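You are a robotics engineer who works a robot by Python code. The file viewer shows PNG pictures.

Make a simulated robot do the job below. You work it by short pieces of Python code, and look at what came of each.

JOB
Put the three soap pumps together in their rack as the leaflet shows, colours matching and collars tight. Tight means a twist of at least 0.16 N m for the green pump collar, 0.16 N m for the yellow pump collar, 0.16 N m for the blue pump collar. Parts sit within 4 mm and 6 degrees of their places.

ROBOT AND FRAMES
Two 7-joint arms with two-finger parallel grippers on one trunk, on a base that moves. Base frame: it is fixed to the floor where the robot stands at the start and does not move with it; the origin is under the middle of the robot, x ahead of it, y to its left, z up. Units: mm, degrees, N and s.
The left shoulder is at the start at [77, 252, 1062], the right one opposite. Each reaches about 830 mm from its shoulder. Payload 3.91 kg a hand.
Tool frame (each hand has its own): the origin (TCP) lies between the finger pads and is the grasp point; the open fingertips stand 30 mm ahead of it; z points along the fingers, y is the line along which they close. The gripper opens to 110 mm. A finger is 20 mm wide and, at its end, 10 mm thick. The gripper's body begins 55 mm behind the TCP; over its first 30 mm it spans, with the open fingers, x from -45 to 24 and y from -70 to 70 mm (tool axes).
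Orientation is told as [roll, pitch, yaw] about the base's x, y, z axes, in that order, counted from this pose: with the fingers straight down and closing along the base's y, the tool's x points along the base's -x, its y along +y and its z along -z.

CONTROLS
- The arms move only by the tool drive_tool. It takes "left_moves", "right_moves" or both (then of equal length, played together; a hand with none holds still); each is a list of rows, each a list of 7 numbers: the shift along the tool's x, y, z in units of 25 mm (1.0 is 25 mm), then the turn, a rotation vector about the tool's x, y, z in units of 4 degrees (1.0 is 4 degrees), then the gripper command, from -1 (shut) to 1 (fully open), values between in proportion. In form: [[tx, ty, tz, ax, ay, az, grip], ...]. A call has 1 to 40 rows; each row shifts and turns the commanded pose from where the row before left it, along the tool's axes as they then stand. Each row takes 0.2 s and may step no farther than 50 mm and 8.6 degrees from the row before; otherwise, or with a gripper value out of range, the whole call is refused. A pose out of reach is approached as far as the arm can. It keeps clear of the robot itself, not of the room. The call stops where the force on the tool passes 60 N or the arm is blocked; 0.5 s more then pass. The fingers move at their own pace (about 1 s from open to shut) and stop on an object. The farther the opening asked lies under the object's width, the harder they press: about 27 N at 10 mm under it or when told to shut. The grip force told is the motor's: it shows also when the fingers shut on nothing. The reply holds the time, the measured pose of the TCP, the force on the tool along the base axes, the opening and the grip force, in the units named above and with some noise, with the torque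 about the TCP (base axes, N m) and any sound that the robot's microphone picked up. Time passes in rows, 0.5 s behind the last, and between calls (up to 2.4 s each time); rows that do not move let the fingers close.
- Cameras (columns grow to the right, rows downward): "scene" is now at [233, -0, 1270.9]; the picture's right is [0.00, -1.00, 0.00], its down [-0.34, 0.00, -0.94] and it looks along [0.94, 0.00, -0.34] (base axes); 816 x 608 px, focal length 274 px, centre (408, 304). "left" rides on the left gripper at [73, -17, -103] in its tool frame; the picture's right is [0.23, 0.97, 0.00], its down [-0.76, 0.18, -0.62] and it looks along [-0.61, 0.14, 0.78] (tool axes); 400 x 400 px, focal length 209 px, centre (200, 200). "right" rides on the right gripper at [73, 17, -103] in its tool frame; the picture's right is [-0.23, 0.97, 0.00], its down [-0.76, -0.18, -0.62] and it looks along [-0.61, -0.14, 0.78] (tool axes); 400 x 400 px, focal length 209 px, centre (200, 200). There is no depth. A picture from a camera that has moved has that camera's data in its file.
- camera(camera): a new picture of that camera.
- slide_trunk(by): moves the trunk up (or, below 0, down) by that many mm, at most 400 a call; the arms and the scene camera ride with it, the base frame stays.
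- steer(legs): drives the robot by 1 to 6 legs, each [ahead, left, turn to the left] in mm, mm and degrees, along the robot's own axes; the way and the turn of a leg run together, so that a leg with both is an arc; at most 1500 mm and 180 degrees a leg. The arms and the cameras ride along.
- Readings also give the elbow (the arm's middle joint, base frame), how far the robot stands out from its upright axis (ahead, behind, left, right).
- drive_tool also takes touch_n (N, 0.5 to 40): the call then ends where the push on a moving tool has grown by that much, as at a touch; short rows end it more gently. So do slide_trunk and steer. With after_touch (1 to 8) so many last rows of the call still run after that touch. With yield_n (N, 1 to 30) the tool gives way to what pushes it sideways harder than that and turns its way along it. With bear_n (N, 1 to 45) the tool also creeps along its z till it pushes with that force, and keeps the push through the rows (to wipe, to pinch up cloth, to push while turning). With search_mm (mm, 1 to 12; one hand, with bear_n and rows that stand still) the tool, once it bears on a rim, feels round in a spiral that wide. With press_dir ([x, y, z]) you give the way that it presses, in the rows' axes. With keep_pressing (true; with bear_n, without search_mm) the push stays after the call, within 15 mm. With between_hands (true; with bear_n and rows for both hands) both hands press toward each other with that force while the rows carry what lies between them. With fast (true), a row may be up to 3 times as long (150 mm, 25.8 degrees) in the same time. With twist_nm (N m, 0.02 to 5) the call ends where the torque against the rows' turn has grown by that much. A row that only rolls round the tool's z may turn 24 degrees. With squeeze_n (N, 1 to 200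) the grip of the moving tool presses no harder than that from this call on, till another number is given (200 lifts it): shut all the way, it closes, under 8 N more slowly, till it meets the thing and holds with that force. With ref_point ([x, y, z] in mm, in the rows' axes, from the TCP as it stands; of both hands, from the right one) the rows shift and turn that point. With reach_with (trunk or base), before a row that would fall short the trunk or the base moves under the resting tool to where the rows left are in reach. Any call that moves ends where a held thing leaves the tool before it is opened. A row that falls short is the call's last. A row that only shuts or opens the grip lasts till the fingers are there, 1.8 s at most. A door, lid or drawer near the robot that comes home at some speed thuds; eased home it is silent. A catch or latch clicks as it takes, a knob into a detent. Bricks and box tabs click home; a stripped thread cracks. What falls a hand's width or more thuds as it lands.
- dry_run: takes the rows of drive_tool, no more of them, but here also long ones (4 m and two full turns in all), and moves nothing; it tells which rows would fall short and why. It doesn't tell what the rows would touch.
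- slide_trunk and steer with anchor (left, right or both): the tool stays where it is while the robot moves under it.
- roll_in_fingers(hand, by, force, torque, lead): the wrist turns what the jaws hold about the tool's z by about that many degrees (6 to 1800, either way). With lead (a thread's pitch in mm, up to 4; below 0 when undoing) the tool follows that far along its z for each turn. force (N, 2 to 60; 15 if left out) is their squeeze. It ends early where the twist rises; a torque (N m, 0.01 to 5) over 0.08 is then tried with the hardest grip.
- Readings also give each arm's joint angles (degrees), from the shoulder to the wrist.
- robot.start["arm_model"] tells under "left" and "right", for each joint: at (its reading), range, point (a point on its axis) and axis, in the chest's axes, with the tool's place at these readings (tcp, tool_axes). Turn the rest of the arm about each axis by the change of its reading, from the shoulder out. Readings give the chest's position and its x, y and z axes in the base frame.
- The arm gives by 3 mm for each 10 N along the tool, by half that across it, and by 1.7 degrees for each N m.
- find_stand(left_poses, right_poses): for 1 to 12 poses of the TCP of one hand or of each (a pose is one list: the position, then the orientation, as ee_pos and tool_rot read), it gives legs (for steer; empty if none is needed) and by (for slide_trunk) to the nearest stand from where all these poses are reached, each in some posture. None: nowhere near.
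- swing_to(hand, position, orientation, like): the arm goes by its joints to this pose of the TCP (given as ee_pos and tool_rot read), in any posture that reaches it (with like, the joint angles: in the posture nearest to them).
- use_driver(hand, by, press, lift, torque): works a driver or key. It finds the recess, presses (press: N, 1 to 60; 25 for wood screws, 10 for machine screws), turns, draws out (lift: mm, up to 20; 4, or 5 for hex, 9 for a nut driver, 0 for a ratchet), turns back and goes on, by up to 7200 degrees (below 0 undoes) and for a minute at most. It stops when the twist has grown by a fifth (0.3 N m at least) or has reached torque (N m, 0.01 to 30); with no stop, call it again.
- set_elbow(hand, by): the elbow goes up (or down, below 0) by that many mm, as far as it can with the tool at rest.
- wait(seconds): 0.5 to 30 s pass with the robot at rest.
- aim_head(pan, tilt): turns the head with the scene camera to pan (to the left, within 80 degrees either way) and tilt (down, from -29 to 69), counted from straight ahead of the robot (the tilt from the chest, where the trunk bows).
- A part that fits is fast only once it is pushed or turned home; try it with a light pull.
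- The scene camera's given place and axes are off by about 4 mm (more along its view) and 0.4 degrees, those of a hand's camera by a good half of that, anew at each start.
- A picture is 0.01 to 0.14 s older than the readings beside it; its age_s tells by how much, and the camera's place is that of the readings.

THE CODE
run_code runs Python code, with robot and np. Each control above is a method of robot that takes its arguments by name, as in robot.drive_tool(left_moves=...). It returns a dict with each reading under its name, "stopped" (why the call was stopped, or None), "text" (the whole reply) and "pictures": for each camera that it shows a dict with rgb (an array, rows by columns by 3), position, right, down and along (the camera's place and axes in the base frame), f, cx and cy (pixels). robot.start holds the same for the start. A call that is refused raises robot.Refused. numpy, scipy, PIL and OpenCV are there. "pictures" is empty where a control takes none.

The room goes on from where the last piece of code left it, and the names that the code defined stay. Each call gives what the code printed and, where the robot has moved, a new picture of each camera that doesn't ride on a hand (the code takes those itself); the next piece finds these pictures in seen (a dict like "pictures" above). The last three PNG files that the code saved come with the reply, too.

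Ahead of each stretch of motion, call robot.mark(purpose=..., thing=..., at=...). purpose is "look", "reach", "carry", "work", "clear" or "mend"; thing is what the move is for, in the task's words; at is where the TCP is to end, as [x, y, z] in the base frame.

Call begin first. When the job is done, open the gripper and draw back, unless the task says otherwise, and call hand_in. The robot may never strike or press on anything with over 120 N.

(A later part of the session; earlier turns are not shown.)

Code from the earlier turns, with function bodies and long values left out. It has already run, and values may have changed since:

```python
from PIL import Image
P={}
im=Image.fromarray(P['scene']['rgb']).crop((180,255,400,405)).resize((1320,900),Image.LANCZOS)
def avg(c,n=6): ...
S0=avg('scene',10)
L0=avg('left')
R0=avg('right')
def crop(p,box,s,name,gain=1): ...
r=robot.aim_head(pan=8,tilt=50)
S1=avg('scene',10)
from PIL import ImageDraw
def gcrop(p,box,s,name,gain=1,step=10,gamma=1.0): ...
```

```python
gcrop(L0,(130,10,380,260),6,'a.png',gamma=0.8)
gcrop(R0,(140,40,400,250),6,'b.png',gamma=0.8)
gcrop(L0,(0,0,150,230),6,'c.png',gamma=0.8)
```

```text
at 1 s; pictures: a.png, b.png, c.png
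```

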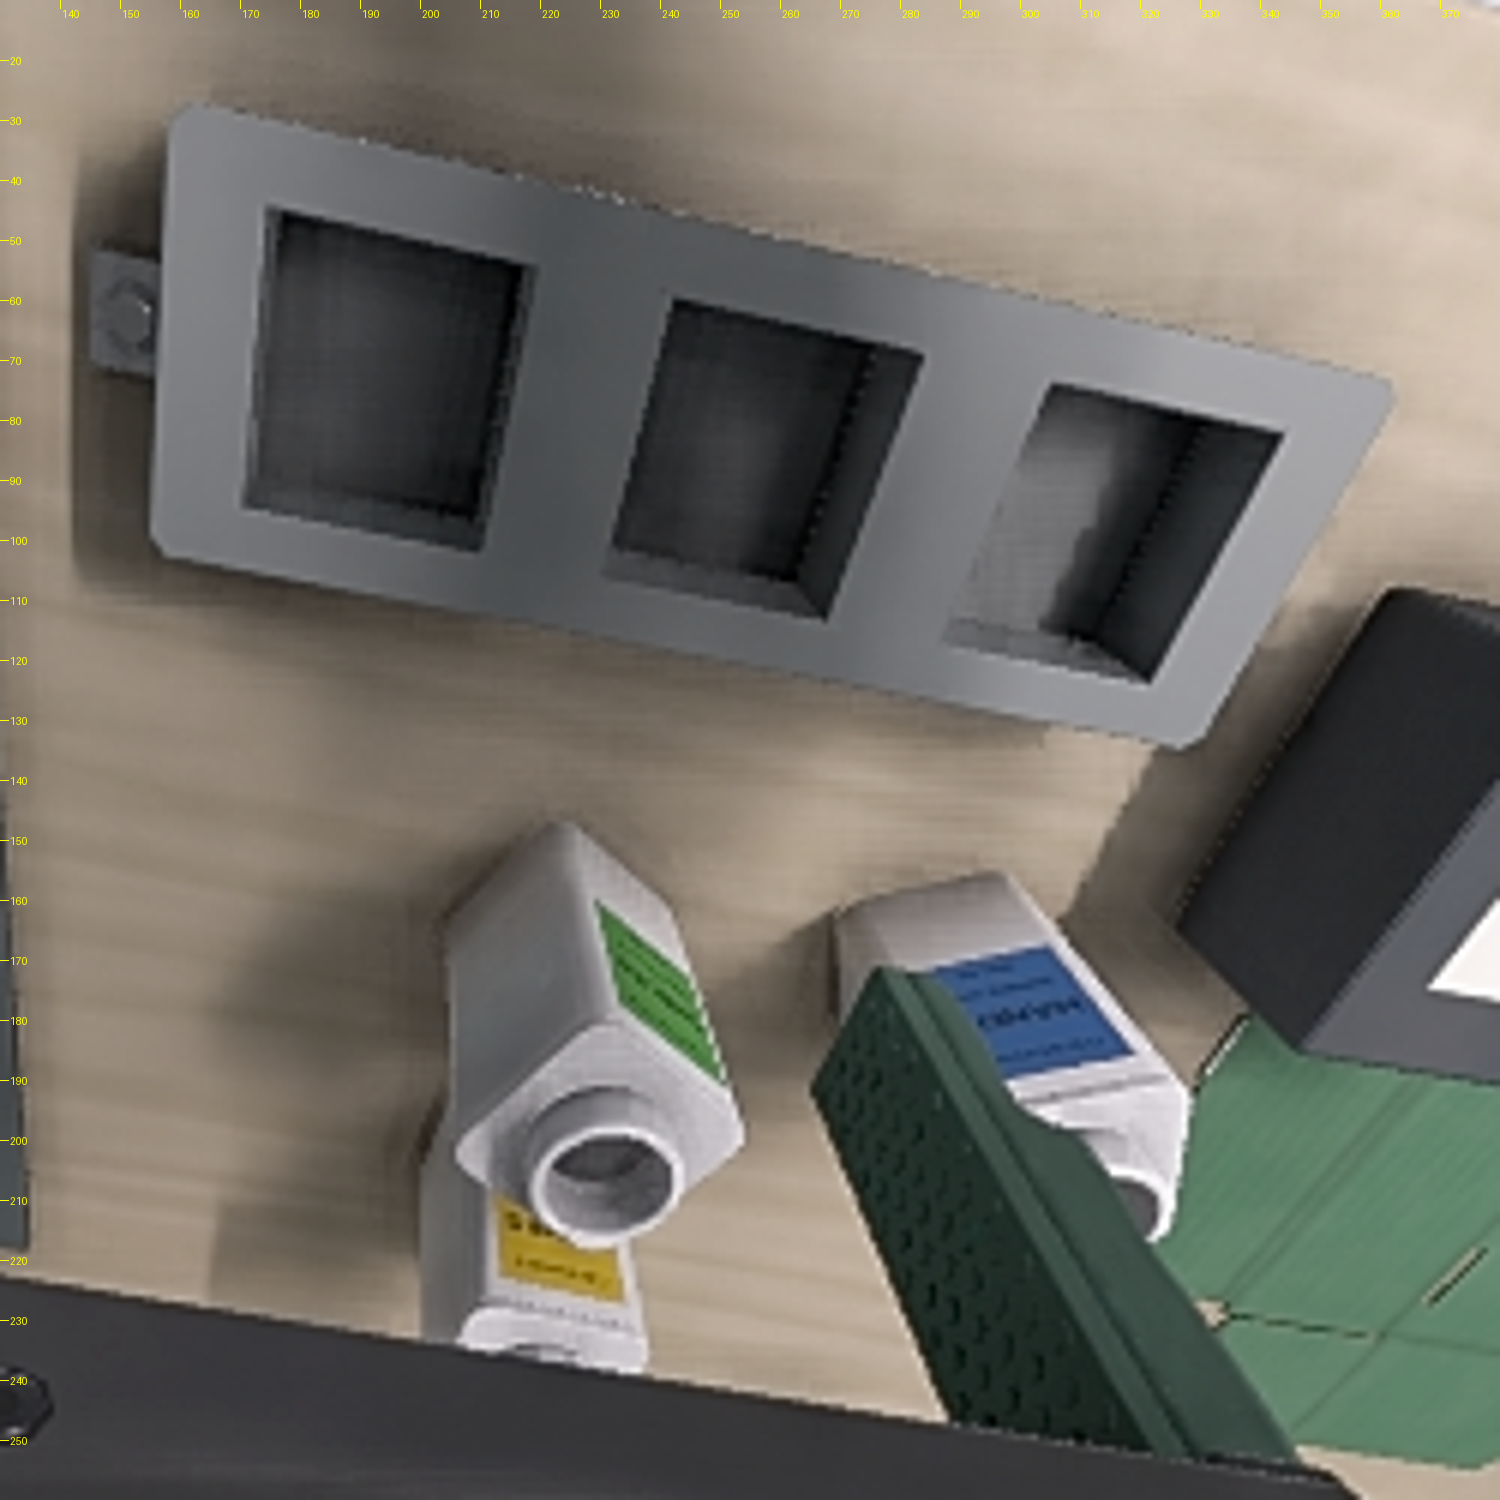

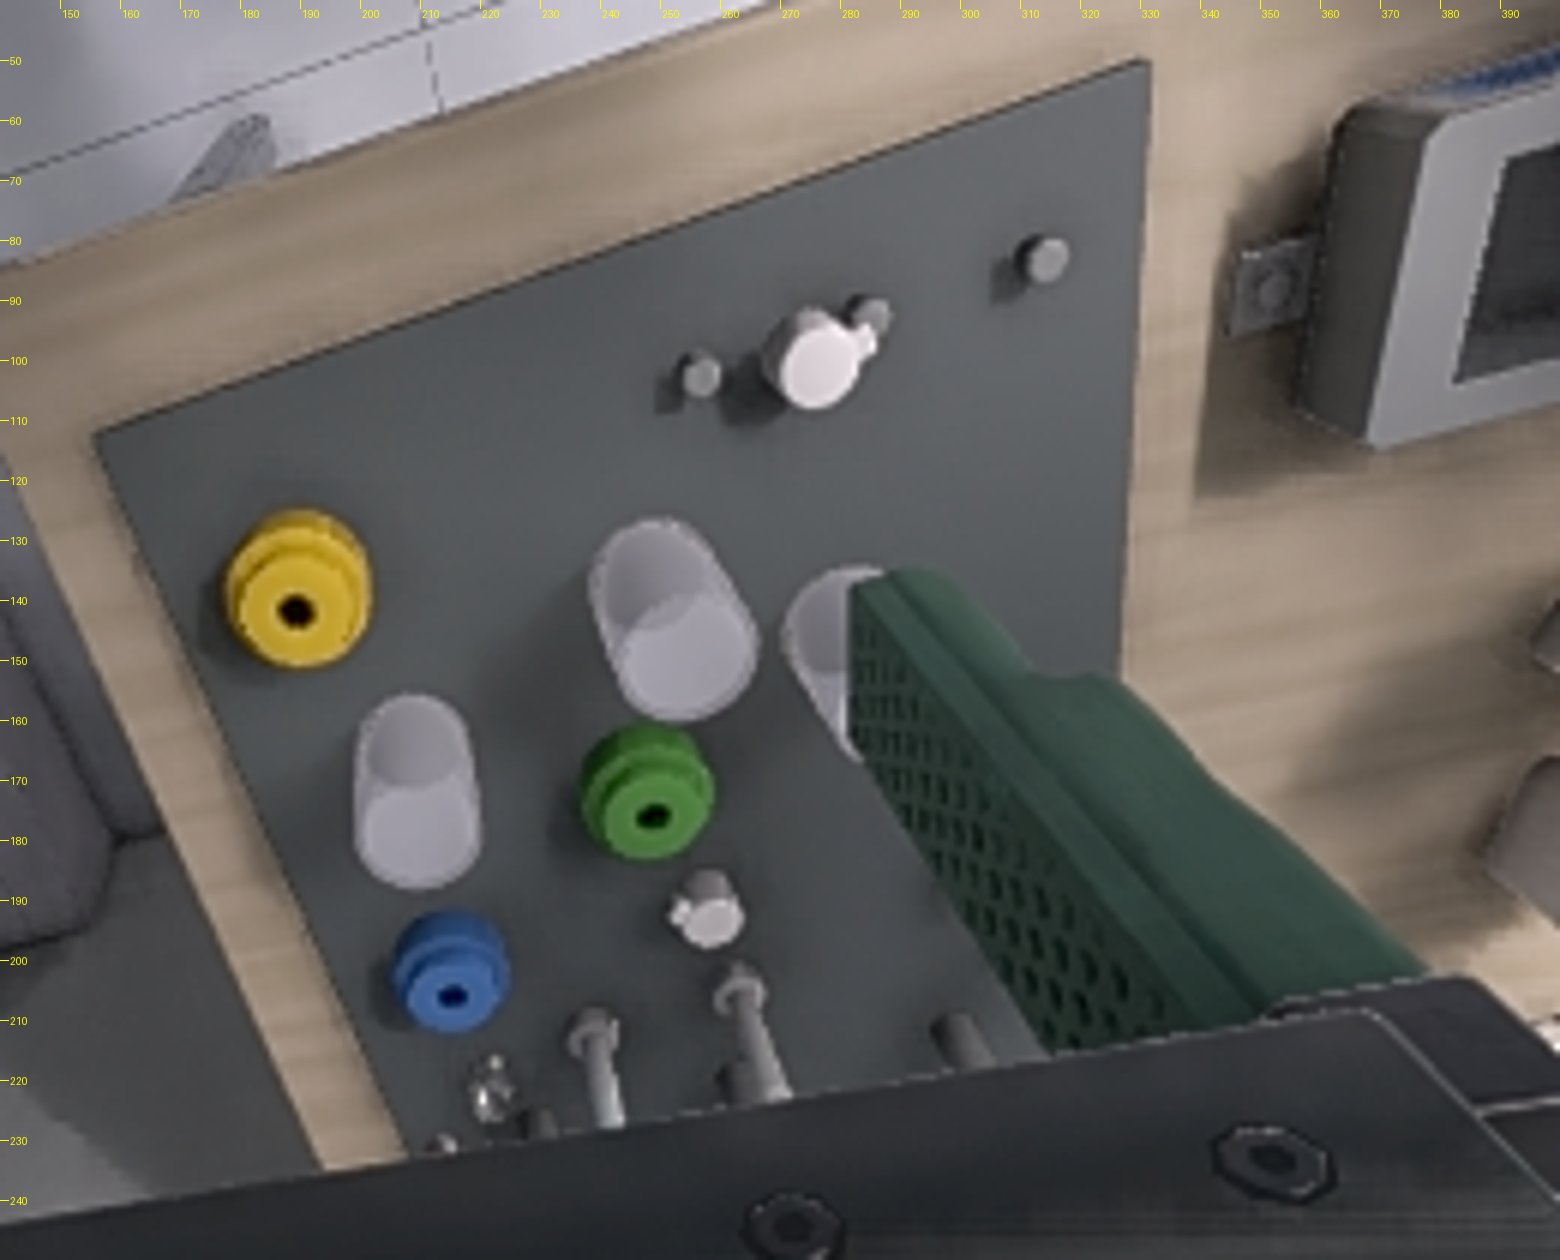

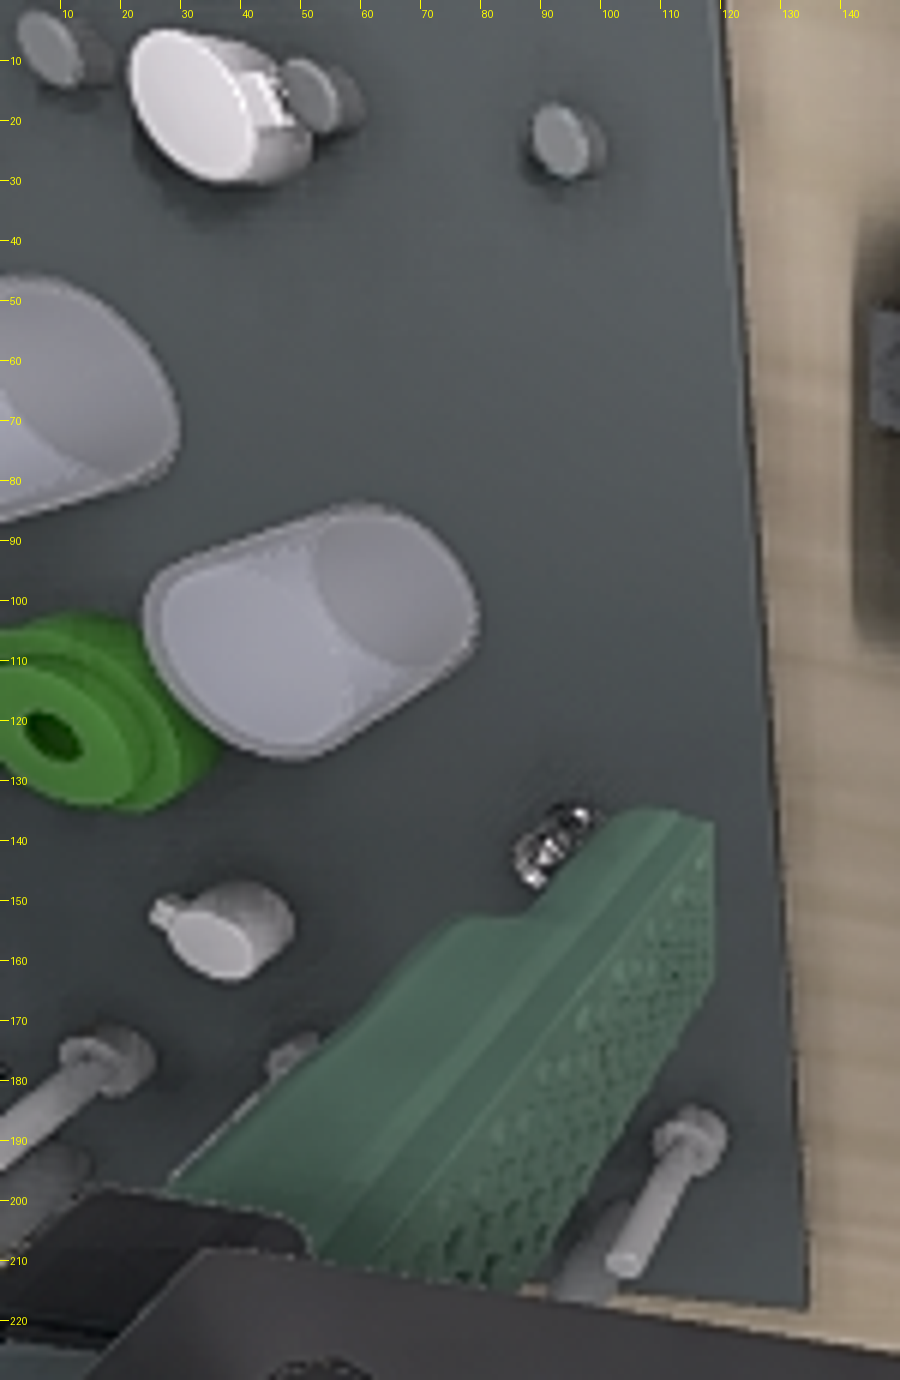

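```python
from scipy.spatial.transform import Rotation as Rot
from scipy.optimize import least_squares
np.set_printoptions(precision=2,suppress=True,linewidth=160)
def ray(p,uv):
    d=p['along']+p['right']*(uv[0]-p['cx'])/p['f']+p['down']*(uv[1]-p['cy'])/p['f']
    return np.array(p['position'],float),d/np.linalg.norm(d)
def proj(p,X):
    d=np.array(X,float)-p['position']; z=d@p['along']
    return np.stack([p['cx']+p['f']*(d@p['right'])/z,p['cy']+p['f']*(d@p['down'])/z],-1)
def onz(p,uv,z):
    o,d=ray(p,uv); return o+d*(z-o[2])/d[2]
def tri(obs):
    A=np.zeros((3,3));b=np.zeros(3)
    for p,uv in obs:
        o,d=ray(p,uv);M=np.eye(3)-np.outer(d,d);A+=M;b+=M@o
    X=np.linalg.solve(A,b)
    return X,[np.round(proj(p,X)-uv,1) for p,uv in obs]
def cv(off,s): return lambda x,y:np.array([off[0]+x/s,off[1]+y/s])
sc=cv((0,320),4.5); sb=cv((325,410),6); sa=cv((345,300),8); la=cv((130,10),6); lc=cv((0,0),6); ra=cv((140,40),6)
OBS={
'gFL':[(S1,sc(417,726)),(L0,la(1153,684))],'gFR':[(S1,sc(614,720)),(L0,la(941,642))],'gNR':[(S1,sc(418,952)),(L0,la(1051,382))],'gNL':[(S1,sc(186,960)),(L0,la(1285,433))],
'yFL':[(S1,sc(721,720)),(L0,la(828,621))],'yFR':[(S1,sc(915,715)),(L0,la(602,577))],'yNR':[(S1,sc(773,945)),(L0,la(673,297))],'yNL':[(S1,sc(541,950)),(L0,la(924,353))],
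'bFL':[(S1,sc(1022,713)),(L0,la(482,553))],'bFR':[(S1,sc(1217,709)),(L0,la(241,507)),(R0,ra(1453,384))],'bNR':[(S1,sc(1122,938)),(L0,la(267,206)),(R0,ra(1507,157))],'bNL':[(S1,sc(892,943)),(L0,la(539,265))],
'peg1':[(S1,sb(107,768)),(R0,ra(1047,260)),(L0,lc(560,140))],'peg2':[(S1,sb(361,752)),(R0,ra(872,316)),(L0,lc(310,96))],'peg3':[(S1,sb(613,736)),(R0,ra(701,377)),(L0,lc(47,50))],
'colG':[(S1,sb(711,77)),(R0,ra(653,816)),(L0,lc(53,737))],'colY':[(S1,sb(1257,507)),(R0,ra(296,611))],'colB':[(S1,sa(1143,745)),(R0,ra(453,995))],
'matNL':[(S1,np.array([310,591.])),(R0,ra(1148,60))],'matNR':[(S1,np.array([596.5,569.])),(R0,ra(93,434))],'matFL':[(S1,sa(70,483)),(L0,lc(808,1307))],
'head1':[(S1,sb(453,689)),(R0,ra(817,364)),(L0,lc(192,106))],'head2':[(S1,sa(677,783)),(R0,ra(714,922)),(L0,lc(212,948))],
'neckG':[(S1,sc(978,215)),(L0,la(608,1185))],
'pist1':[(S1,sa(139,457)),(L0,lc(622,1263))],
'bolt':[(S1,sc(1318,882)),(L0,la(128,312)),(R0,ra(1272,290))],
}
for k,v in OBS.items(): print(k,*tri(v))
```

```text
gFL [429.39 419.49 895.99] [array([-2.9,  1.3]), array([-1.7,  1. ])]
gFR [431.73 362.09 897.82] [array([-2.3,  1.3]), array([-1.4,  1. ])]
gNR [375.83 358.52 898.72] [array([-2.9,  1.5]), array([-1.7,  1.2])]
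gNL [372.74 414.35 898.35] [array([-3.3,  1.3]), array([-1.9,  1. ])]
yFL [434.28 334.19 894.62] [array([-2.3,  1.5]), array([-1.4,  1.2])]
yFR [436.48 276.97 896.69] [array([-1.6,  1.4]), array([-1. ,  1.1])]
yNR [380.41 273.62 896.69] [array([-2.7,  2. ]), array([-1.6,  1.6])]
yNL [377.38 329.45 897.79] [array([-2.9,  1.7]), array([-1.7,  1.3])]
bFL [438.62 247.72 894.86] [array([-1.8,  1.7]), array([-1.2,  1.3])]
bFR [441.42 190.9  893.93] [array([-1. ,  2.2]), array([-0.8,  1. ]), array([0.4, 0.5])]
bNR [384.43 187.89 894.07] [array([-1.9,  3.4]), array([-1.1,  1.3]), array([0.4, 0.8])]
bNL [381.68 244.51 896.4 ] [array([-2.6,  2.2]), array([-1.6,  1.7])]
peg1 [387.89  84.08 872.07] [array([-0.5,  3.5]), array([0.6, 0.7]), array([-0.8,  1.5])]
peg2 [391.82  35.09 872.52] [array([-0.3,  3.5]), array([0.5, 1. ]), array([-0.7,  1. ])]
peg3 [396.51 -14.7  872.66] [array([0.4, 2.9]), array([0.6, 0.5]), array([-0.5,  1.2])]
colG [538.05 -44.69 889.69] [array([0.2, 1.7]), array([0.4, 0.4]), array([-0.5,  0.9])]
colY [ 432.85 -150.06  892.45] [array([1.3, 1.9]), array([0.8, 0.9])]
colB [ 604.73 -130.97  891.34] [array([0.6, 1. ]), array([0.5, 0.6])]
matNL [345.67 107.18 867.65] [array([0.4, 2. ]), array([0.6, 0.8])]
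matNR [ 373.26 -201.56  863.43] [array([2.4, 3. ]), array([1.1, 1.1])]
matFL [730.37 144.63 858.73] [array([-0.3,  0.9]), array([-0.4,  0.8])]
head1 [398.39  16.96 882.19] [array([0.1, 3.6]), array([0.7, 0.8]), array([-0.7,  1.3])]
head2 [597.8  -24.86 882.63] [array([0.1, 1.3]), array([0.3, 0.4]), array([-0.4,  0.5])]
neckG [549.95 305.87 983.71] [array([-1.1,  1.2]), array([-0.9,  1.2])]
pist1 [649.61 104.3  931.89] [array([-0.3,  0.9]), array([-0.5,  0.9])]
bolt [414.28 156.07 859.66] [array([-0.6,  2.8]), array([-0.9,  1.6]), array([0.8, 0.1])]
at 1 s; pictures: none, as the robot has not moved
```

```python
def adj(p,e):
    # e: 3 shift in camera axes (right,down,along), 3 rotvec deg in camera axes
    M=np.stack([p['right'],p['down'],p['along']],1)
    U,_,Vt=np.linalg.svd(M);M=U@Vt
    q=dict(p); q['position']=np.array(p['position'])+M@e[:3]
    M2=M@Rot.from_rotvec(np.radians(e[3:6])).as_matrix()
    q['right'],q['down'],q['along']=M2.T
    return q
S0['cam']='scene';S1['cam']='scene';L0['cam']='left';R0['cam']='right'
names=list(OBS)
X0=np.array([tri(OBS[k])[0] for k in names])
CI={'scene':0,'left':1,'right':2}
def res(x,dist=False):
    E=x[:18].reshape(3,6); K=x[18:21]; X=x[21:].reshape(-1,3); out=[]
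    for k,Xk in zip(names,X):
        for p,uv in OBS[k]:
            q=adj(p,E[CI[p['cam']]]); u=proj(q,Xk)
            c=np.array([q['cx'],q['cy']]); r2=np.sum((u-c)**2)/q['f']**2
            u=c+(u-c)*(1+K[CI[p['cam']]]*r2)
            out+=list((u-uv)/0.3)
    out+=list(E[0]/np.array([3,3,5,.3,.3,.3]))+list(E[1]/np.array([1.7,1.7,3,.17,.17,.17]))+list(E[2]/np.array([1.7,1.7,3,.17,.17,.17]))
    out+=list(K/(0.05 if dist else 1e-5))
    zs=X[:12,2]; out+=list((zs-zs.mean())/0.1)
    zs=X[12:15,2]; out+=list((zs-zs.mean())/0.1)
    zs=X[15:18,2]; out+=list((zs-zs.mean())/0.1)
    zs=X[18:21,2]; out+=list((zs-zs.mean())/0.1)
    return np.array(out)
for dist in (False,True):
    s=least_squares(res,np.r_[np.zeros(21),X0.ravel()],args=(dist,))
    print(dist,2*s.cost,len(s.fun)-len(s.x)); print(s.x[:18].reshape(3,6),s.x[18:21]*100)
    for k,X in zip(names,s.x[21:].reshape(-1,3)): print(k,X)
    if not dist: s0=s
```

```text
False 35.97933834009864 65
[[-0.04  1.43 -4.22 -0.06  0.02  0.05]
 [-0.26  0.19  0.46 -0.09 -0.02  0.06]
 [ 0.28  0.35  0.11  0.02  0.08 -0.04]] [ 0. -0. -0.]
gFL [429.18 422.91 892.45]
gFR [432.11 366.16 892.47]
gNR [375.41 363.17 892.47]
gNL [372.22 419.78 892.46]
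yFL [433.58 335.86 892.45]
yFR [436.38 279.22 892.47]
yNR [379.68 275.73 892.46]
yNL [376.82 332.95 892.47]
bFL [438.01 248.9  892.45]
bFR [440.92 191.88 892.46]
bNR [383.81 188.89 892.46]
bNL [380.93 246.12 892.47]
peg1 [387.24  84.62 870.46]
peg2 [391.37  35.4  870.47]
peg3 [395.88 -14.7  870.47]
colG [537.85 -44.7  888.32]
colY [ 432.68 -151.09  888.32]
colB [ 605.45 -131.53  888.32]
matNL [345.6  111.15 857.71]
matNR [ 372.92 -203.51  857.71]
matFL [730.03 144.82 857.71]
head1 [397.88  17.24 880.53]
head2 [597.64 -24.78 881.54]
neckG [548.43 306.1  983.92]
pist1 [649.37 104.46 930.7 ]
bolt [413.62 156.88 857.93]
True 35.573615025310396 65
[[ 0.11  1.19 -4.56 -0.07 -0.    0.04]
 [-0.22  0.14  0.44 -0.08 -0.05  0.05]
 [ 0.31  0.35  0.34  0.01  0.07 -0.04]] [ 0.1   0.02 -0.11]
gFL [429.12 422.5  892.79]
gFR [432.01 365.85 892.81]
gNR [375.43 362.83 892.81]
gNL [372.31 419.33 892.8 ]
yFL [433.46 335.6  892.79]
yFR [436.25 279.03 892.81]
yNR [379.63 275.52 892.8 ]
yNL [376.81 332.66 892.81]
bFL [437.86 248.75 892.79]
bFR [440.77 191.77 892.8 ]
bNR [383.72 188.79 892.8 ]
bNL [380.87 245.95 892.8 ]
peg1 [387.2   84.55 870.62]
peg2 [391.34  35.33 870.62]
peg3 [395.86 -14.77 870.62]
colG [537.73 -44.74 888.55]
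colY [ 432.68 -151.12  888.55]
colB [ 605.34 -131.53  888.55]
matNL [345.47 110.93 858.33]
matNR [ 372.93 -203.35  858.33]
matFL [729.34 144.74 858.33]
head1 [397.85  17.17 880.67]
head2 [597.48 -24.83 881.78]
neckG [547.95 305.78 984.42]
pist1 [648.97 104.44 931.09]
bolt [413.53 156.79 858.19]
at 1 s; pictures: none, as the robot has not moved
```

```python
import cv2
from scipy.ndimage import map_coordinates, gaussian_filter
EC={'scene':s0.x[0:6].copy(),'left':s0.x[6:12].copy(),'right':s0.x[12:18].copy()}
def cal(p): return adj(p,EC[p['cam']])
def shot(c,n=5):
    ims=[];ps=[]
    for i in range(n):
        p=robot.camera(camera=c)['pictures'][c]; ims.append(p['rgb'].astype(float)); ps.append(p)
    q=dict(p); q['rgb']=np.clip(np.mean(ims,0)+.5,0,255).astype(np.uint8); q['cam']=c
    for k in ('position','right','down','along'): q[k]=np.mean([pp[k] for pp in ps],0)
    return q
def circ(c,r,z,n=72,a0=0,a1=360):
    t=np.radians(np.linspace(a0,a1,n)); return np.stack([c[0]+r*np.cos(t),c[1]+r*np.sin(t),np.full(n,float(z))],1)
def rsq(c,w,yaw,z,rr=4,w2=None):
    w2=w if w2 is None else w2
    pts=[]
    for k,(sx,sy) in enumerate([(1,1),(-1,1),(-1,-1),(1,-1)]):
        for a in np.linspace(90*k,90*k+90,6): pts.append([sx*(w/2-rr)+rr*np.cos(np.radians(a)),sy*(w2/2-rr)+rr*np.sin(np.radians(a))])
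    pts.append(pts[0]); pts=np.array(pts); a=np.radians(yaw); R=np.array([[np.cos(a),-np.sin(a)],[np.sin(a),np.cos(a)]])
    xy=pts@R.T+np.array(c[:2]); return np.c_[xy,np.full(len(xy),float(z))]
def hull(p,curves):
    u=np.vstack([proj(p,c) for c in curves]).astype(np.float32)
    idx=cv2.convexHull(u,returnPoints=False).ravel()
    u=np.vstack([proj(p,c) for c in curves])[idx]; return np.vstack([u,u[:1]])
def ov(p,curves,box,s,name=None,gamma=0.8,step=10,col=(255,0,0),gain=1):
    im=gcrop(p,box,s,None,gamma=gamma,step=step,gain=gain); d=ImageDraw.Draw(im)
    for c in curves:
        c=np.array(c); u=proj(p,c) if c.shape[-1]==3 else c
        u=(u-np.array(box[:2]))*s
        if u.ndim==1: d.line([(u[0]-5,u[1]),(u[0]+5,u[1])],fill=col); d.line([(u[0],u[1]-5),(u[0],u[1]+5)],fill=col)
        else: d.line([tuple(x) for x in u],fill=col,width=1)
    if name: im.save(name)
    return im
def side(ims,name):
    W=sum(i.width for i in ims);H=max(i.height for i in ims); o=Image.new('RGB',(W,H));x=0
    for i in ims:o.paste(i,(x,0));x+=i.width
    o.save(name)
def dpoly(P,poly):
    P=np.atleast_2d(P); a=poly[:-1][None];b=poly[1:][None];q=P[:,None]
    ab=b-a; L=np.maximum(np.sum(ab**2,-1),1e-12); t=np.clip(np.sum((q-a)*ab,-1)/L,0,1)
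    dv=q-(a+t[...,None]*ab); D=np.linalg.norm(dv,axis=-1); j=D.argmin(1); i=np.arange(len(P))
    sg=np.sign(ab[0,j,0]*dv[i,j,1]-ab[0,j,1]*dv[i,j,0]); return D[i,j]*sg
def resamp(poly,ds=1.0):
    s=np.r_[0,np.cumsum(np.linalg.norm(np.diff(poly,axis=0),axis=1))]; n=max(int(s[-1]/ds),2); t=np.linspace(0,s[-1],n,endpoint=False)+s[-1]/n/2
    f=lambda t:np.stack([np.interp(t,s,poly[:,0]),np.interp(t,s,poly[:,1])],1)
    P=f(t); T=f(t+.4)-f(t-.4); T/=np.maximum(np.linalg.norm(T,axis=1,keepdims=True),1e-9); return P,np.stack([-T[:,1],T[:,0]],1)
def edges(p,poly,w=2.0,thr=6,keep=None):
    P,N=resamp(poly); ts=np.arange(-w-.5,w+.51,.125); Q=P[:,None]+N[:,None]*ts[None,:,None]
    im=p['rgb'].astype(float)
    V=np.stack([map_coordinates(im[...,c],[Q[...,1]-.5,Q[...,0]-.5],order=3,mode='nearest') for c in range(3)],-1)
    G=np.linalg.norm(V[:,8:]-V[:,:-8],axis=-1)/np.sqrt(3); tt=ts[4:-4]
    j=(G*np.exp(-(tt/w)**2*0.7)).argmax(1); i=np.arange(len(P))
    for _ in range(4):
        jl=np.maximum(j-1,0);jr=np.minimum(j+1,len(tt)-1); j=np.where(G[i,jl]>G[i,j],jl,np.where(G[i,jr]>G[i,j],jr,j))
    ok=(G[i,j]>thr)&(j>0)&(j<len(tt)-1); E=P+N*tt[j][:,None]
    ok&=(E[:,0]>1)&(E[:,1]>1)&(E[:,0]<im.shape[1]-1)&(E[:,1]<im.shape[0]-1)
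    if keep is not None: ok&=keep(E)
    return E[ok]
def fitedges(model,x0,sig,ws=(2.5,1.5,1.0,1.0),thr=6):
    # model(x)-> list of (pic, poly2d, keepfn)
    x0=np.array(x0,float);x=x0.copy();sig=np.array(sig,float)
    for w in ws:
        Es=[edges(p,poly,w,thr,k) for p,poly,k in model(x)]
        def f(x):
            return np.concatenate([dpoly(E,m[1])/0.3 for E,m in zip(Es,model(x)) if len(E)]+[(x-x0)/sig])
        s=least_squares(f,x,loss='soft_l1',f_scale=1.0,diff_step=None,x_scale=np.minimum(sig,1)); x=s.x
    return x,Es,0.3*np.sqrt(np.mean(s.fun[:-len(x)]**2))
def notfinger(p):
    a=p['rgb'].astype(float); m=((a[...,1]>a[...,0]*1.15+2)&(a[...,2]>a[...,0]*1.0)&(a[...,1]>a[...,2]*1.05))
    m=cv2.dilate(cv2.morphologyEx(m.astype(np.uint8),cv2.MORPH_OPEN,np.ones((3,3),np.uint8)),np.ones((5,5),np.uint8))
    return lambda E: m[np.clip(E[:,1].astype(int),0,m.shape[0]-1),np.clip(E[:,0].astype(int),0,m.shape[1]-1)]==0
S0c,S1c,L0c,R0c=cal(S0),cal(S1),cal(L0),cal(R0)
ZT=855.5
for n,p,uv in [('g near',S1c,sc(1052,553)),('g right',S1c,sc(1186,460)),('g near',L0c,la(568,822)),('g right',L0c,la(443,915)),('g left',L0c,la(672,908)),('b nl',S1c,sc(645,583)),('b nr',S1c,sc(820,522)),('b fr',S1c,sc(850,428)),('b nl',L0c,la(1002,872)),('b nr',L0c,la(838,910)),('y near',S1c,sc(1190,352)),('y r',S1c,sc(1260,275))]: print(n,onz(p,uv,ZT))
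print(tri([(S1c,sc(1052,553)),(L0c,la(568,822))]),tri([(S1c,sc(645,583)),(L0c,la(1002,872))]))
print('neck b',onz(S1c,sc(593,240),984))
print('shoulder g',tri([(S1c,sc(873,272)),(L0c,la(745,1135))]),tri([(S1c,sc(962,328)),(L0c,la(612,1020))]))
side([gcrop(S0,(165,360,275,510),6,None),gcrop(S1,(185,320,295,450),6,None)],'a.png')
```

```text
g near [515.43 297.83 855.5 ]
g right [556.81 269.36 855.5 ]
g near [514.06 297.97 855.5 ]
g right [553.43 268.45 855.5 ]
g left [534.5 339.  855.5]
b nl [499.41 435.55 855.5 ]
b nr [525.36 392.18 855.5 ]
b fr [567.9  413.18 855.5 ]
b nl [499.29 435.21 855.5 ]
b nr [523.19 390.91 855.5 ]
y near [612.07 295.78 855.5 ]
y r [659.96 286.74 855.5 ]
(array([514.35, 297.55, 856.17]), [array([-0.3,  0.3]), array([-0.2,  0.3])]) (array([499.02, 434.84, 856.14]), [array([ 0., -0.]), array([ 0., -0.])])
neck b [532.26 425.78 984.  ]
shoulder g (array([537.91, 340.85, 967.33]), [array([ 0., -0.]), array([ 0., -0.])]) (array([516.97, 298.48, 962.41]), [array([-0.8,  0.7]), array([-0.6,  0.7])])
at 1 s; pictures: a.png
```

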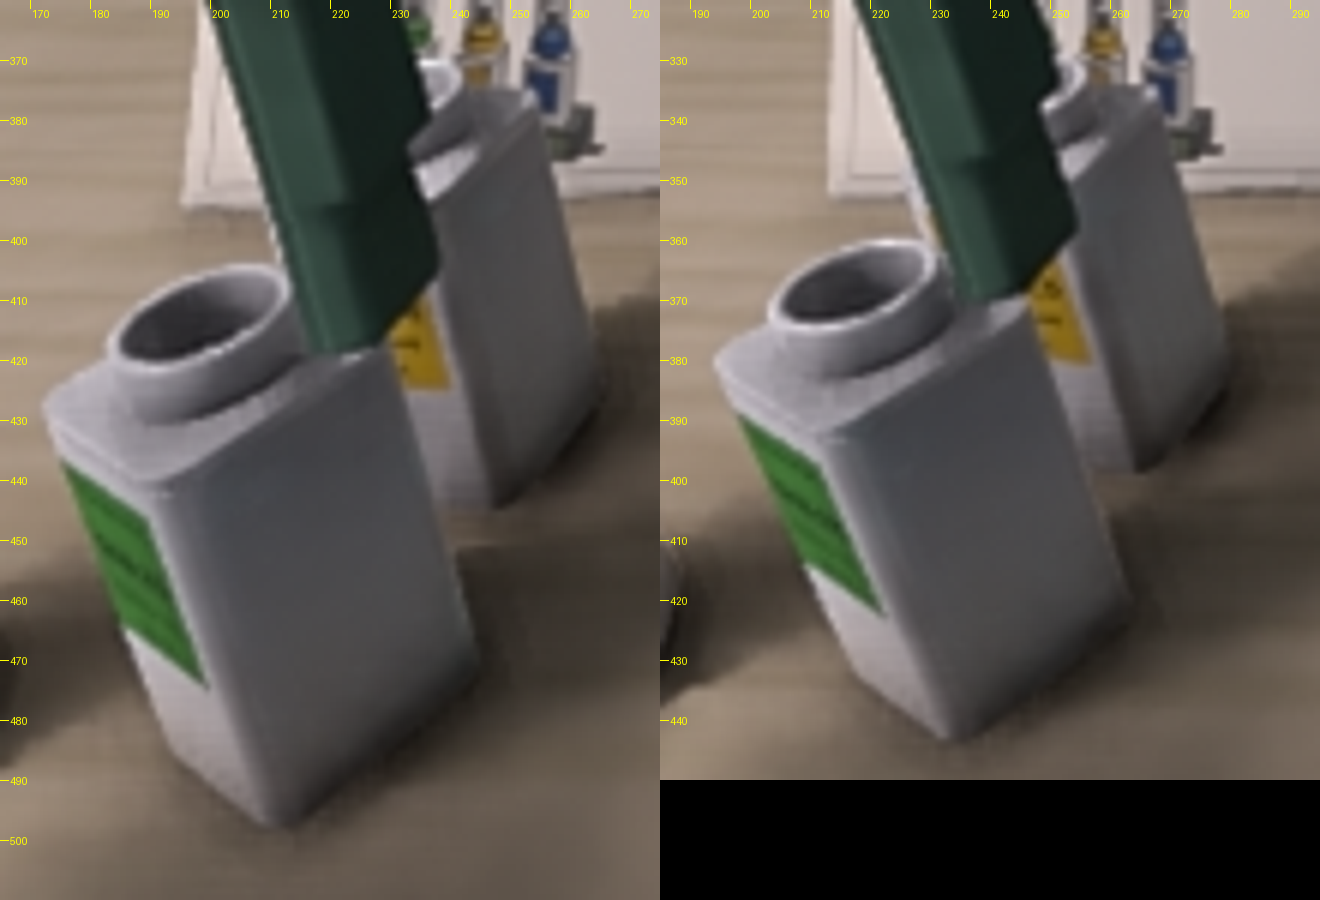

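```python
ZT=856
def bottle(c,yaw,w,zs,zn,rn,rr=5,z0=None):
    z0=ZT if z0 is None else z0
    return [rsq(c,w,yaw,z0,rr),rsq(c,w,yaw,zs,rr),circ(c,rn,zn),circ(c,rn-3,zn)]
nf={id(p):notfinger(p) for p in (S0c,S1c,L0c,R0c)}
def m(x):
    out=[]
    w,zs,zn,rn,rr=x[9:14]
    for i in range(3):
        b=bottle(x[3*i:3*i+2],x[3*i+2],w,zs,zn,rn,rr)
        for p in (S0c,S1c,L0c):
            k=nf[id(p)]
            if i==2:
                if p is L0c: k=lambda E:(E[:,1]>207)&(E[:,1]<236)&((E[:,0]<215)|(E[:,1]>218))
                elif p is S0c: k=lambda E:(E[:,0]>243)
                else: k=lambda E:(E[:,0]>259)
            out.append((p,hull(p,b[:2]),k))
            if i<2: out.append((p,proj(p,b[3]),k))
    return out
x,Es,e=fitedges(m,[548.4,306.1,-31, 532.3,425.8,30, 643,316,-11, 55,965,984,17.5,5],[3,3,5]*3+[2,4,2,2,2])
print(x,e); BX=x
cur=[]
for i in range(3): cur+=bottle(x[3*i:3*i+2],x[3*i+2],*x[9:14])
ov(S1c,cur,(95,325,295,455),7,'a.png'); ov(L0c,cur,(190,135,340,245),8,'b.png')
```

```text
[547.89 304.82 -27.37 532.45 425.37  26.65 638.09 314.05  -5.16  55.14 964.84 985.76  18.25   7.41] 0.3404852836586216
at 1 s; pictures: a.png, b.png
```

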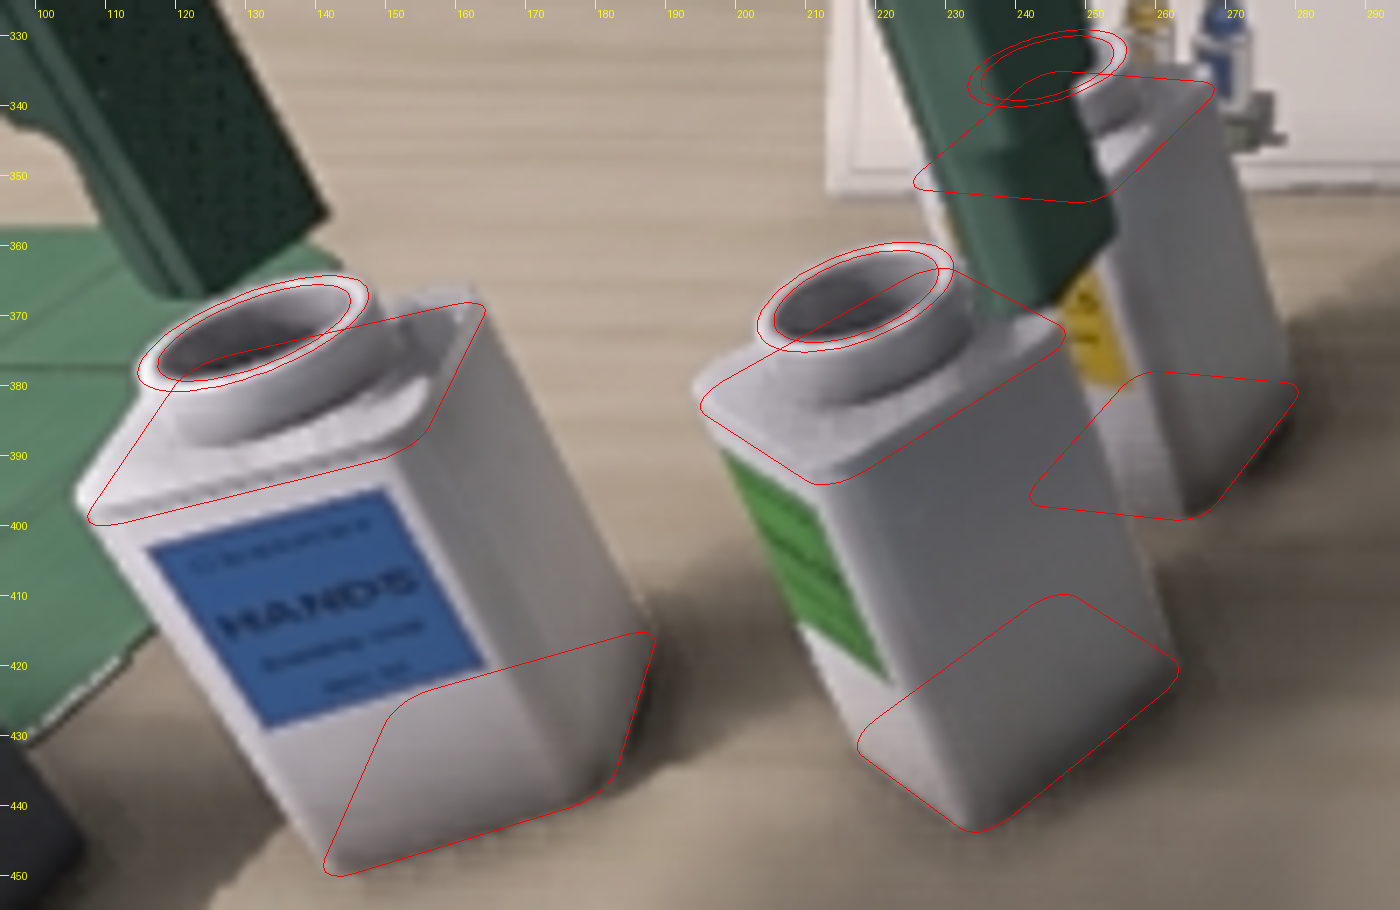

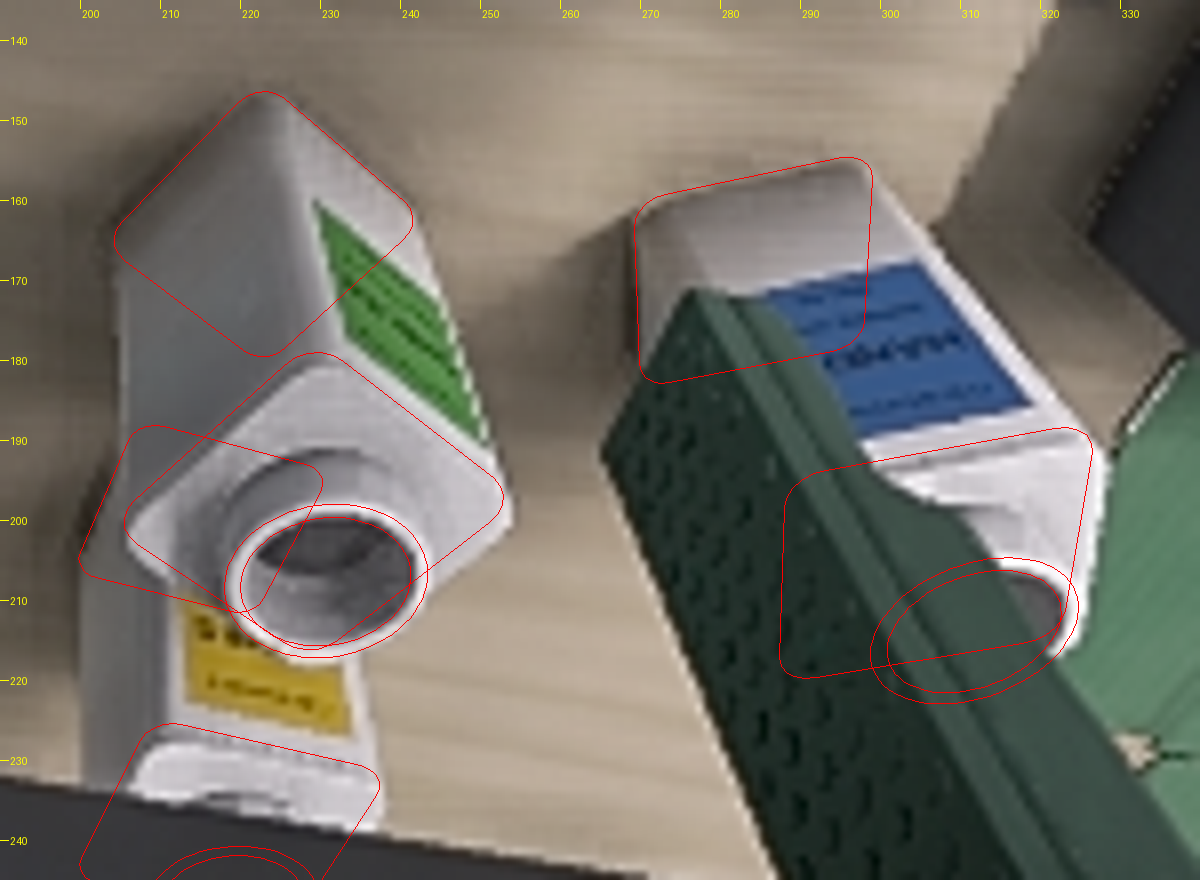

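```python
x0=BX.copy(); x0[10]=969
x,Es,e=fitedges(m,x0,[3,3,5]*3+[2,4,2,2,2]); print(x,e); BX=x
ZM=857.8
# rough places from the base points
def basec(p,uv,r,z=ZM):
    X=onz(p,uv,z); d=X[:2]-p['position'][:2]; return X[:2]+d/np.linalg.norm(d)*r
def height(p,c,uv):
    o,d=ray(p,uv); t=(np.array(c)-o[:2])@d[:2]/(d[:2]@d[:2]); return o+t*d
for n,b,r,t in [('holder1',sa(283,577),6.5,sa(263,128)),('holder3',sa(962,552),6.5,sa(1018,103)),('pist1',sa(150,704),9,sa(139,457)),('pist2',sa(622,720),9,sa(634,470)),('pist3',sa(871,695),9,sa(895,445)),
   ('headA',sa(212,845),10,sa(215,738)),('headB',sa(670,888),10,sa(677,783)),('headC',sb(450,810),10,sb(453,689)),('spr1',sa(212,1062),7,sa(217,940)),('spr2',sa(1050,660),7,sa(1062,555)),('spr3',sa(1122,543),7,sa(1133,460)),
   ('cap1',sb(421,380),20,sb(416,128)),('cap2',sb(694,533),20,sb(699,262)),('cap3',sb(1050,349),20,sb(1070,106))]:
    c=basec(S1c,b,r); print(n,c,height(S1c,c,t))
print(onz(S1c,sa(639,112),1000))
```

```text
[547.69 304.73 -27.53 532.35 425.22  26.83 637.99 313.97  -4.89  54.88 970.31 985.89  18.25   6.9 ] 0.3239718735294545
holder1 [698.22  79.1 ] [698.47  77.5  994.79]
holder3 [ 714.13 -110.62] [ 714.   -111.18  996.45]
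pist1 [651.76 108.19] [652.48 105.16 928.42]
pist2 [650.1  -14.07] [650.06 -15.05 929.24]
pist3 [660.62 -79.04] [660.65 -78.85 930.05]
headA [607.7   85.53] [608.27  82.83 881.3 ]
headB [598.53 -24.58] [598.49 -25.05 880.39]
headC [397.78  18.58] [397.89  17.33 880.96]
spr1 [546.38  76.18] [547.07  73.   885.67]
spr2 [ 672.59 -127.41] [ 672.82 -126.61  886.78]
spr3 [ 719.62 -156.53] [ 719.81 -155.94  881.32]
cap1 [492.4   31.78] [492.49  30.85 922.73]
cap2 [459.72 -38.  ] [460.4  -33.7  922.95]
cap3 [ 502.87 -135.19] [ 506.41 -127.6   919.07]
[ 700.02  -15.52 1000.  ]
at 1 s; pictures: none, as the robot has not moved
```

```python
def inside(poly,E,marg=0.6):
    c=poly.astype(np.float32).reshape(-1,1,2)
    return np.array([cv2.pointPolygonTest(c,(float(e[0]),float(e[1])),True)>-marg for e in E],bool)
def rev(p,c,segs,keep=None,tilt=None):
    # segs: list of lists of (r,z): each a convex piece
    Hs=[hull(p,[circ(c,r,z,48) for r,z in sg]) for sg in segs]; out=[]
    for i,H in enumerate(Hs):
        def k(E,i=i):
            ok=np.ones(len(E),bool)
            for j,G in enumerate(Hs):
                if j!=i: ok&=~inside(G,E)
            return ok&(keep(E) if keep else True)
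        out.append((p,H,k))
    return out
def body_segs(zt,rc=14.2,rf=18,h1=10,hf=2.5,h2=33,h3=50):
    return [[(rc,zt),(rc,zt-h2),(3.5,zt-h3)],[(rf,zt-h1),(rf,zt-h1-hf)]]
def m(x):
    out=[]
    for i in range(3):
        for p in (S0c,S1c):
            out+=rev(p,x[2*i:2*i+2],body_segs(*x[6:13]))
    return out
x,Es,e=fitedges(m,[698.4,77.5,706,-15.7,714,-111,996,14.2,18,10,2.5,33,50],[1.5,3,1.5,3,1.5,3,3,2,2,3,.5,4,4]);print('bodies',x,e);XB=x
cur=[q[1] for q in m(x) if q[0] is S1c]
for i in range(3): cur+=[circ(x[2*i:2*i+2],6.5,ZM),circ(x[2*i:2*i+2],6.5,ZM+72),circ(x[2*i:2*i+2],10.5,x[6])]
def pist_segs(z0,rd=9.7,hd=8,rs=4.5,h=72): return [[(rd,z0),(rd,z0+hd)],[(rs,z0+hd),(rs,z0+h)]]
def m(x):
    out=[]
    for i in range(3):
        for p in (S0c,S1c): out+=rev(p,x[2*i:2*i+2],pist_segs(ZM,*x[6:10]))
    out+=rev(L0c,x[0:2],pist_segs(ZM,*x[6:10]))
    out+=rev(L0c,x[4:6],pist_segs(ZM,*x[6:10]),lambda E:(E[:,1]<192))
    for i in (1,2): out+=rev(R0c,x[2*i:2*i+2],pist_segs(ZM,*x[6:10]),lambda E:(E[:,1]<218))
    return out
x,Es,e=fitedges(m,[651,105,650,-15,660.6,-79,9.7,8,4.5,72],[3]*6+[2,3,2,3],thr=4);print('pistons',x,e);XP=x
cur+=[q[1] for q in m(x) if q[0] is S1c]
def col_segs(z0,r1=23,h1=21,r2=17.5,h=30.5): return [[(r1,z0),(r1,z0+h1)],[(r2,z0+h1),(r2,z0+h)]]
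def m(x):
    out=[]
    for i in range(3):
        for p in (S1c,R0c)+((L0c,) if i==0 else ()):
            k=None
            if i==0 and p is S1c:k=lambda E:E[:,1]<438
            if i==0 and p is L0c:k=lambda E:E[:,1]>124
            if i==2 and p is S1c:k=lambda E:(E[:,0]<494)|(E[:,1]>400)
            out+=rev(p,x[2*i:2*i+2],col_segs(ZM,*x[6:10]),k)
            out.append((p,proj(p,circ(x[2*i:2*i+2],x[10],ZM+x[9])),None))
            out.append((p,proj(p,circ(x[2*i:2*i+2],x[8],ZM+x[9])),k))
    return out
x,Es,e=fitedges(m,[537.85,-44.7,432.7,-151.1,605.4,-131.5,23,21,17.5,30.5,5.5],[3]*6+[2,3,2,3,2],thr=4);print('collars',x,e);XC=x
cur+=[q[1] for q in m(x) if q[0] is S1c]; curR=[q[1] for q in m(x) if q[0] is R0c]
def m(x):
    out=[]
    for i in range(3):
        for p in (S1c,R0c,L0c):
            k=None
            if i==0 and p is R0c:continue
            if i==2 and p is L0c:continue
            out+=rev(p,x[2*i:2*i+2],[[(x[6],ZM),(x[7],ZM+x[8])]],k)
    return out
x,Es,e=fitedges(m,[492.4,31.3,460,-36,503,-131,20,20,63],[3]*6+[2,2,3],thr=6);print('caps',x,e);XK=x
cur+=[q[1] for q in m(x) if q[0] is S1c]; curR+=[q[1] for q in m(x) if q[0] is R0c]
def m(x):
    out=[]
    for i in range(3):
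        for p in (S1c,R0c,L0c):
            if i==0 and p is not S1c:continue
            out+=rev(p,x[2*i:2*i+2],[[(x[6],ZM),(x[6],ZM+x[7])]])
    return out
x,Es,e=fitedges(m,[608,83,597.6,-24.8,397.9,17.2,10.5,23],[3]*6+[2,3],thr=6);print('heads',x,e);XH=x
cur+=[q[1] for q in m(x) if q[0] is S1c]; curR+=[q[1] for q in m(x) if q[0] is R0c]
ov(S1c,cur,(345,300,525,450),8,'a.png');ov(S1c,cur,(325,410,565,560),6,'b.png');ov(R0c,curR,(170,80,300,240),8,'c.png')
```

```text
bodies [ 696.25   77.06  705.9   -16.48  714.84 -110.59  994.99   14.65   18.98    9.59    2.37   32.45   47.17] 0.3416284291757185
pistons [651.39 104.88 649.97 -14.77 660.41 -78.52   9.84  14.35   5.42  71.44] 0.38423266485872803
collars [ 538.41  -44.85  433.19 -151.34  606.94 -131.96   23.25   21.94   18.12   30.06    6.09] 0.3181780943151616
caps [ 492.35   30.74  460.41  -34.13  505.24 -126.6    20.4    21.62   64.53] 0.30235712412006605
heads [608.83  83.35 598.4  -25.49 398.21  17.45  11.16  23.07] 0.35191491423801474
at 1 s; pictures: a.png, b.png, c.png
```

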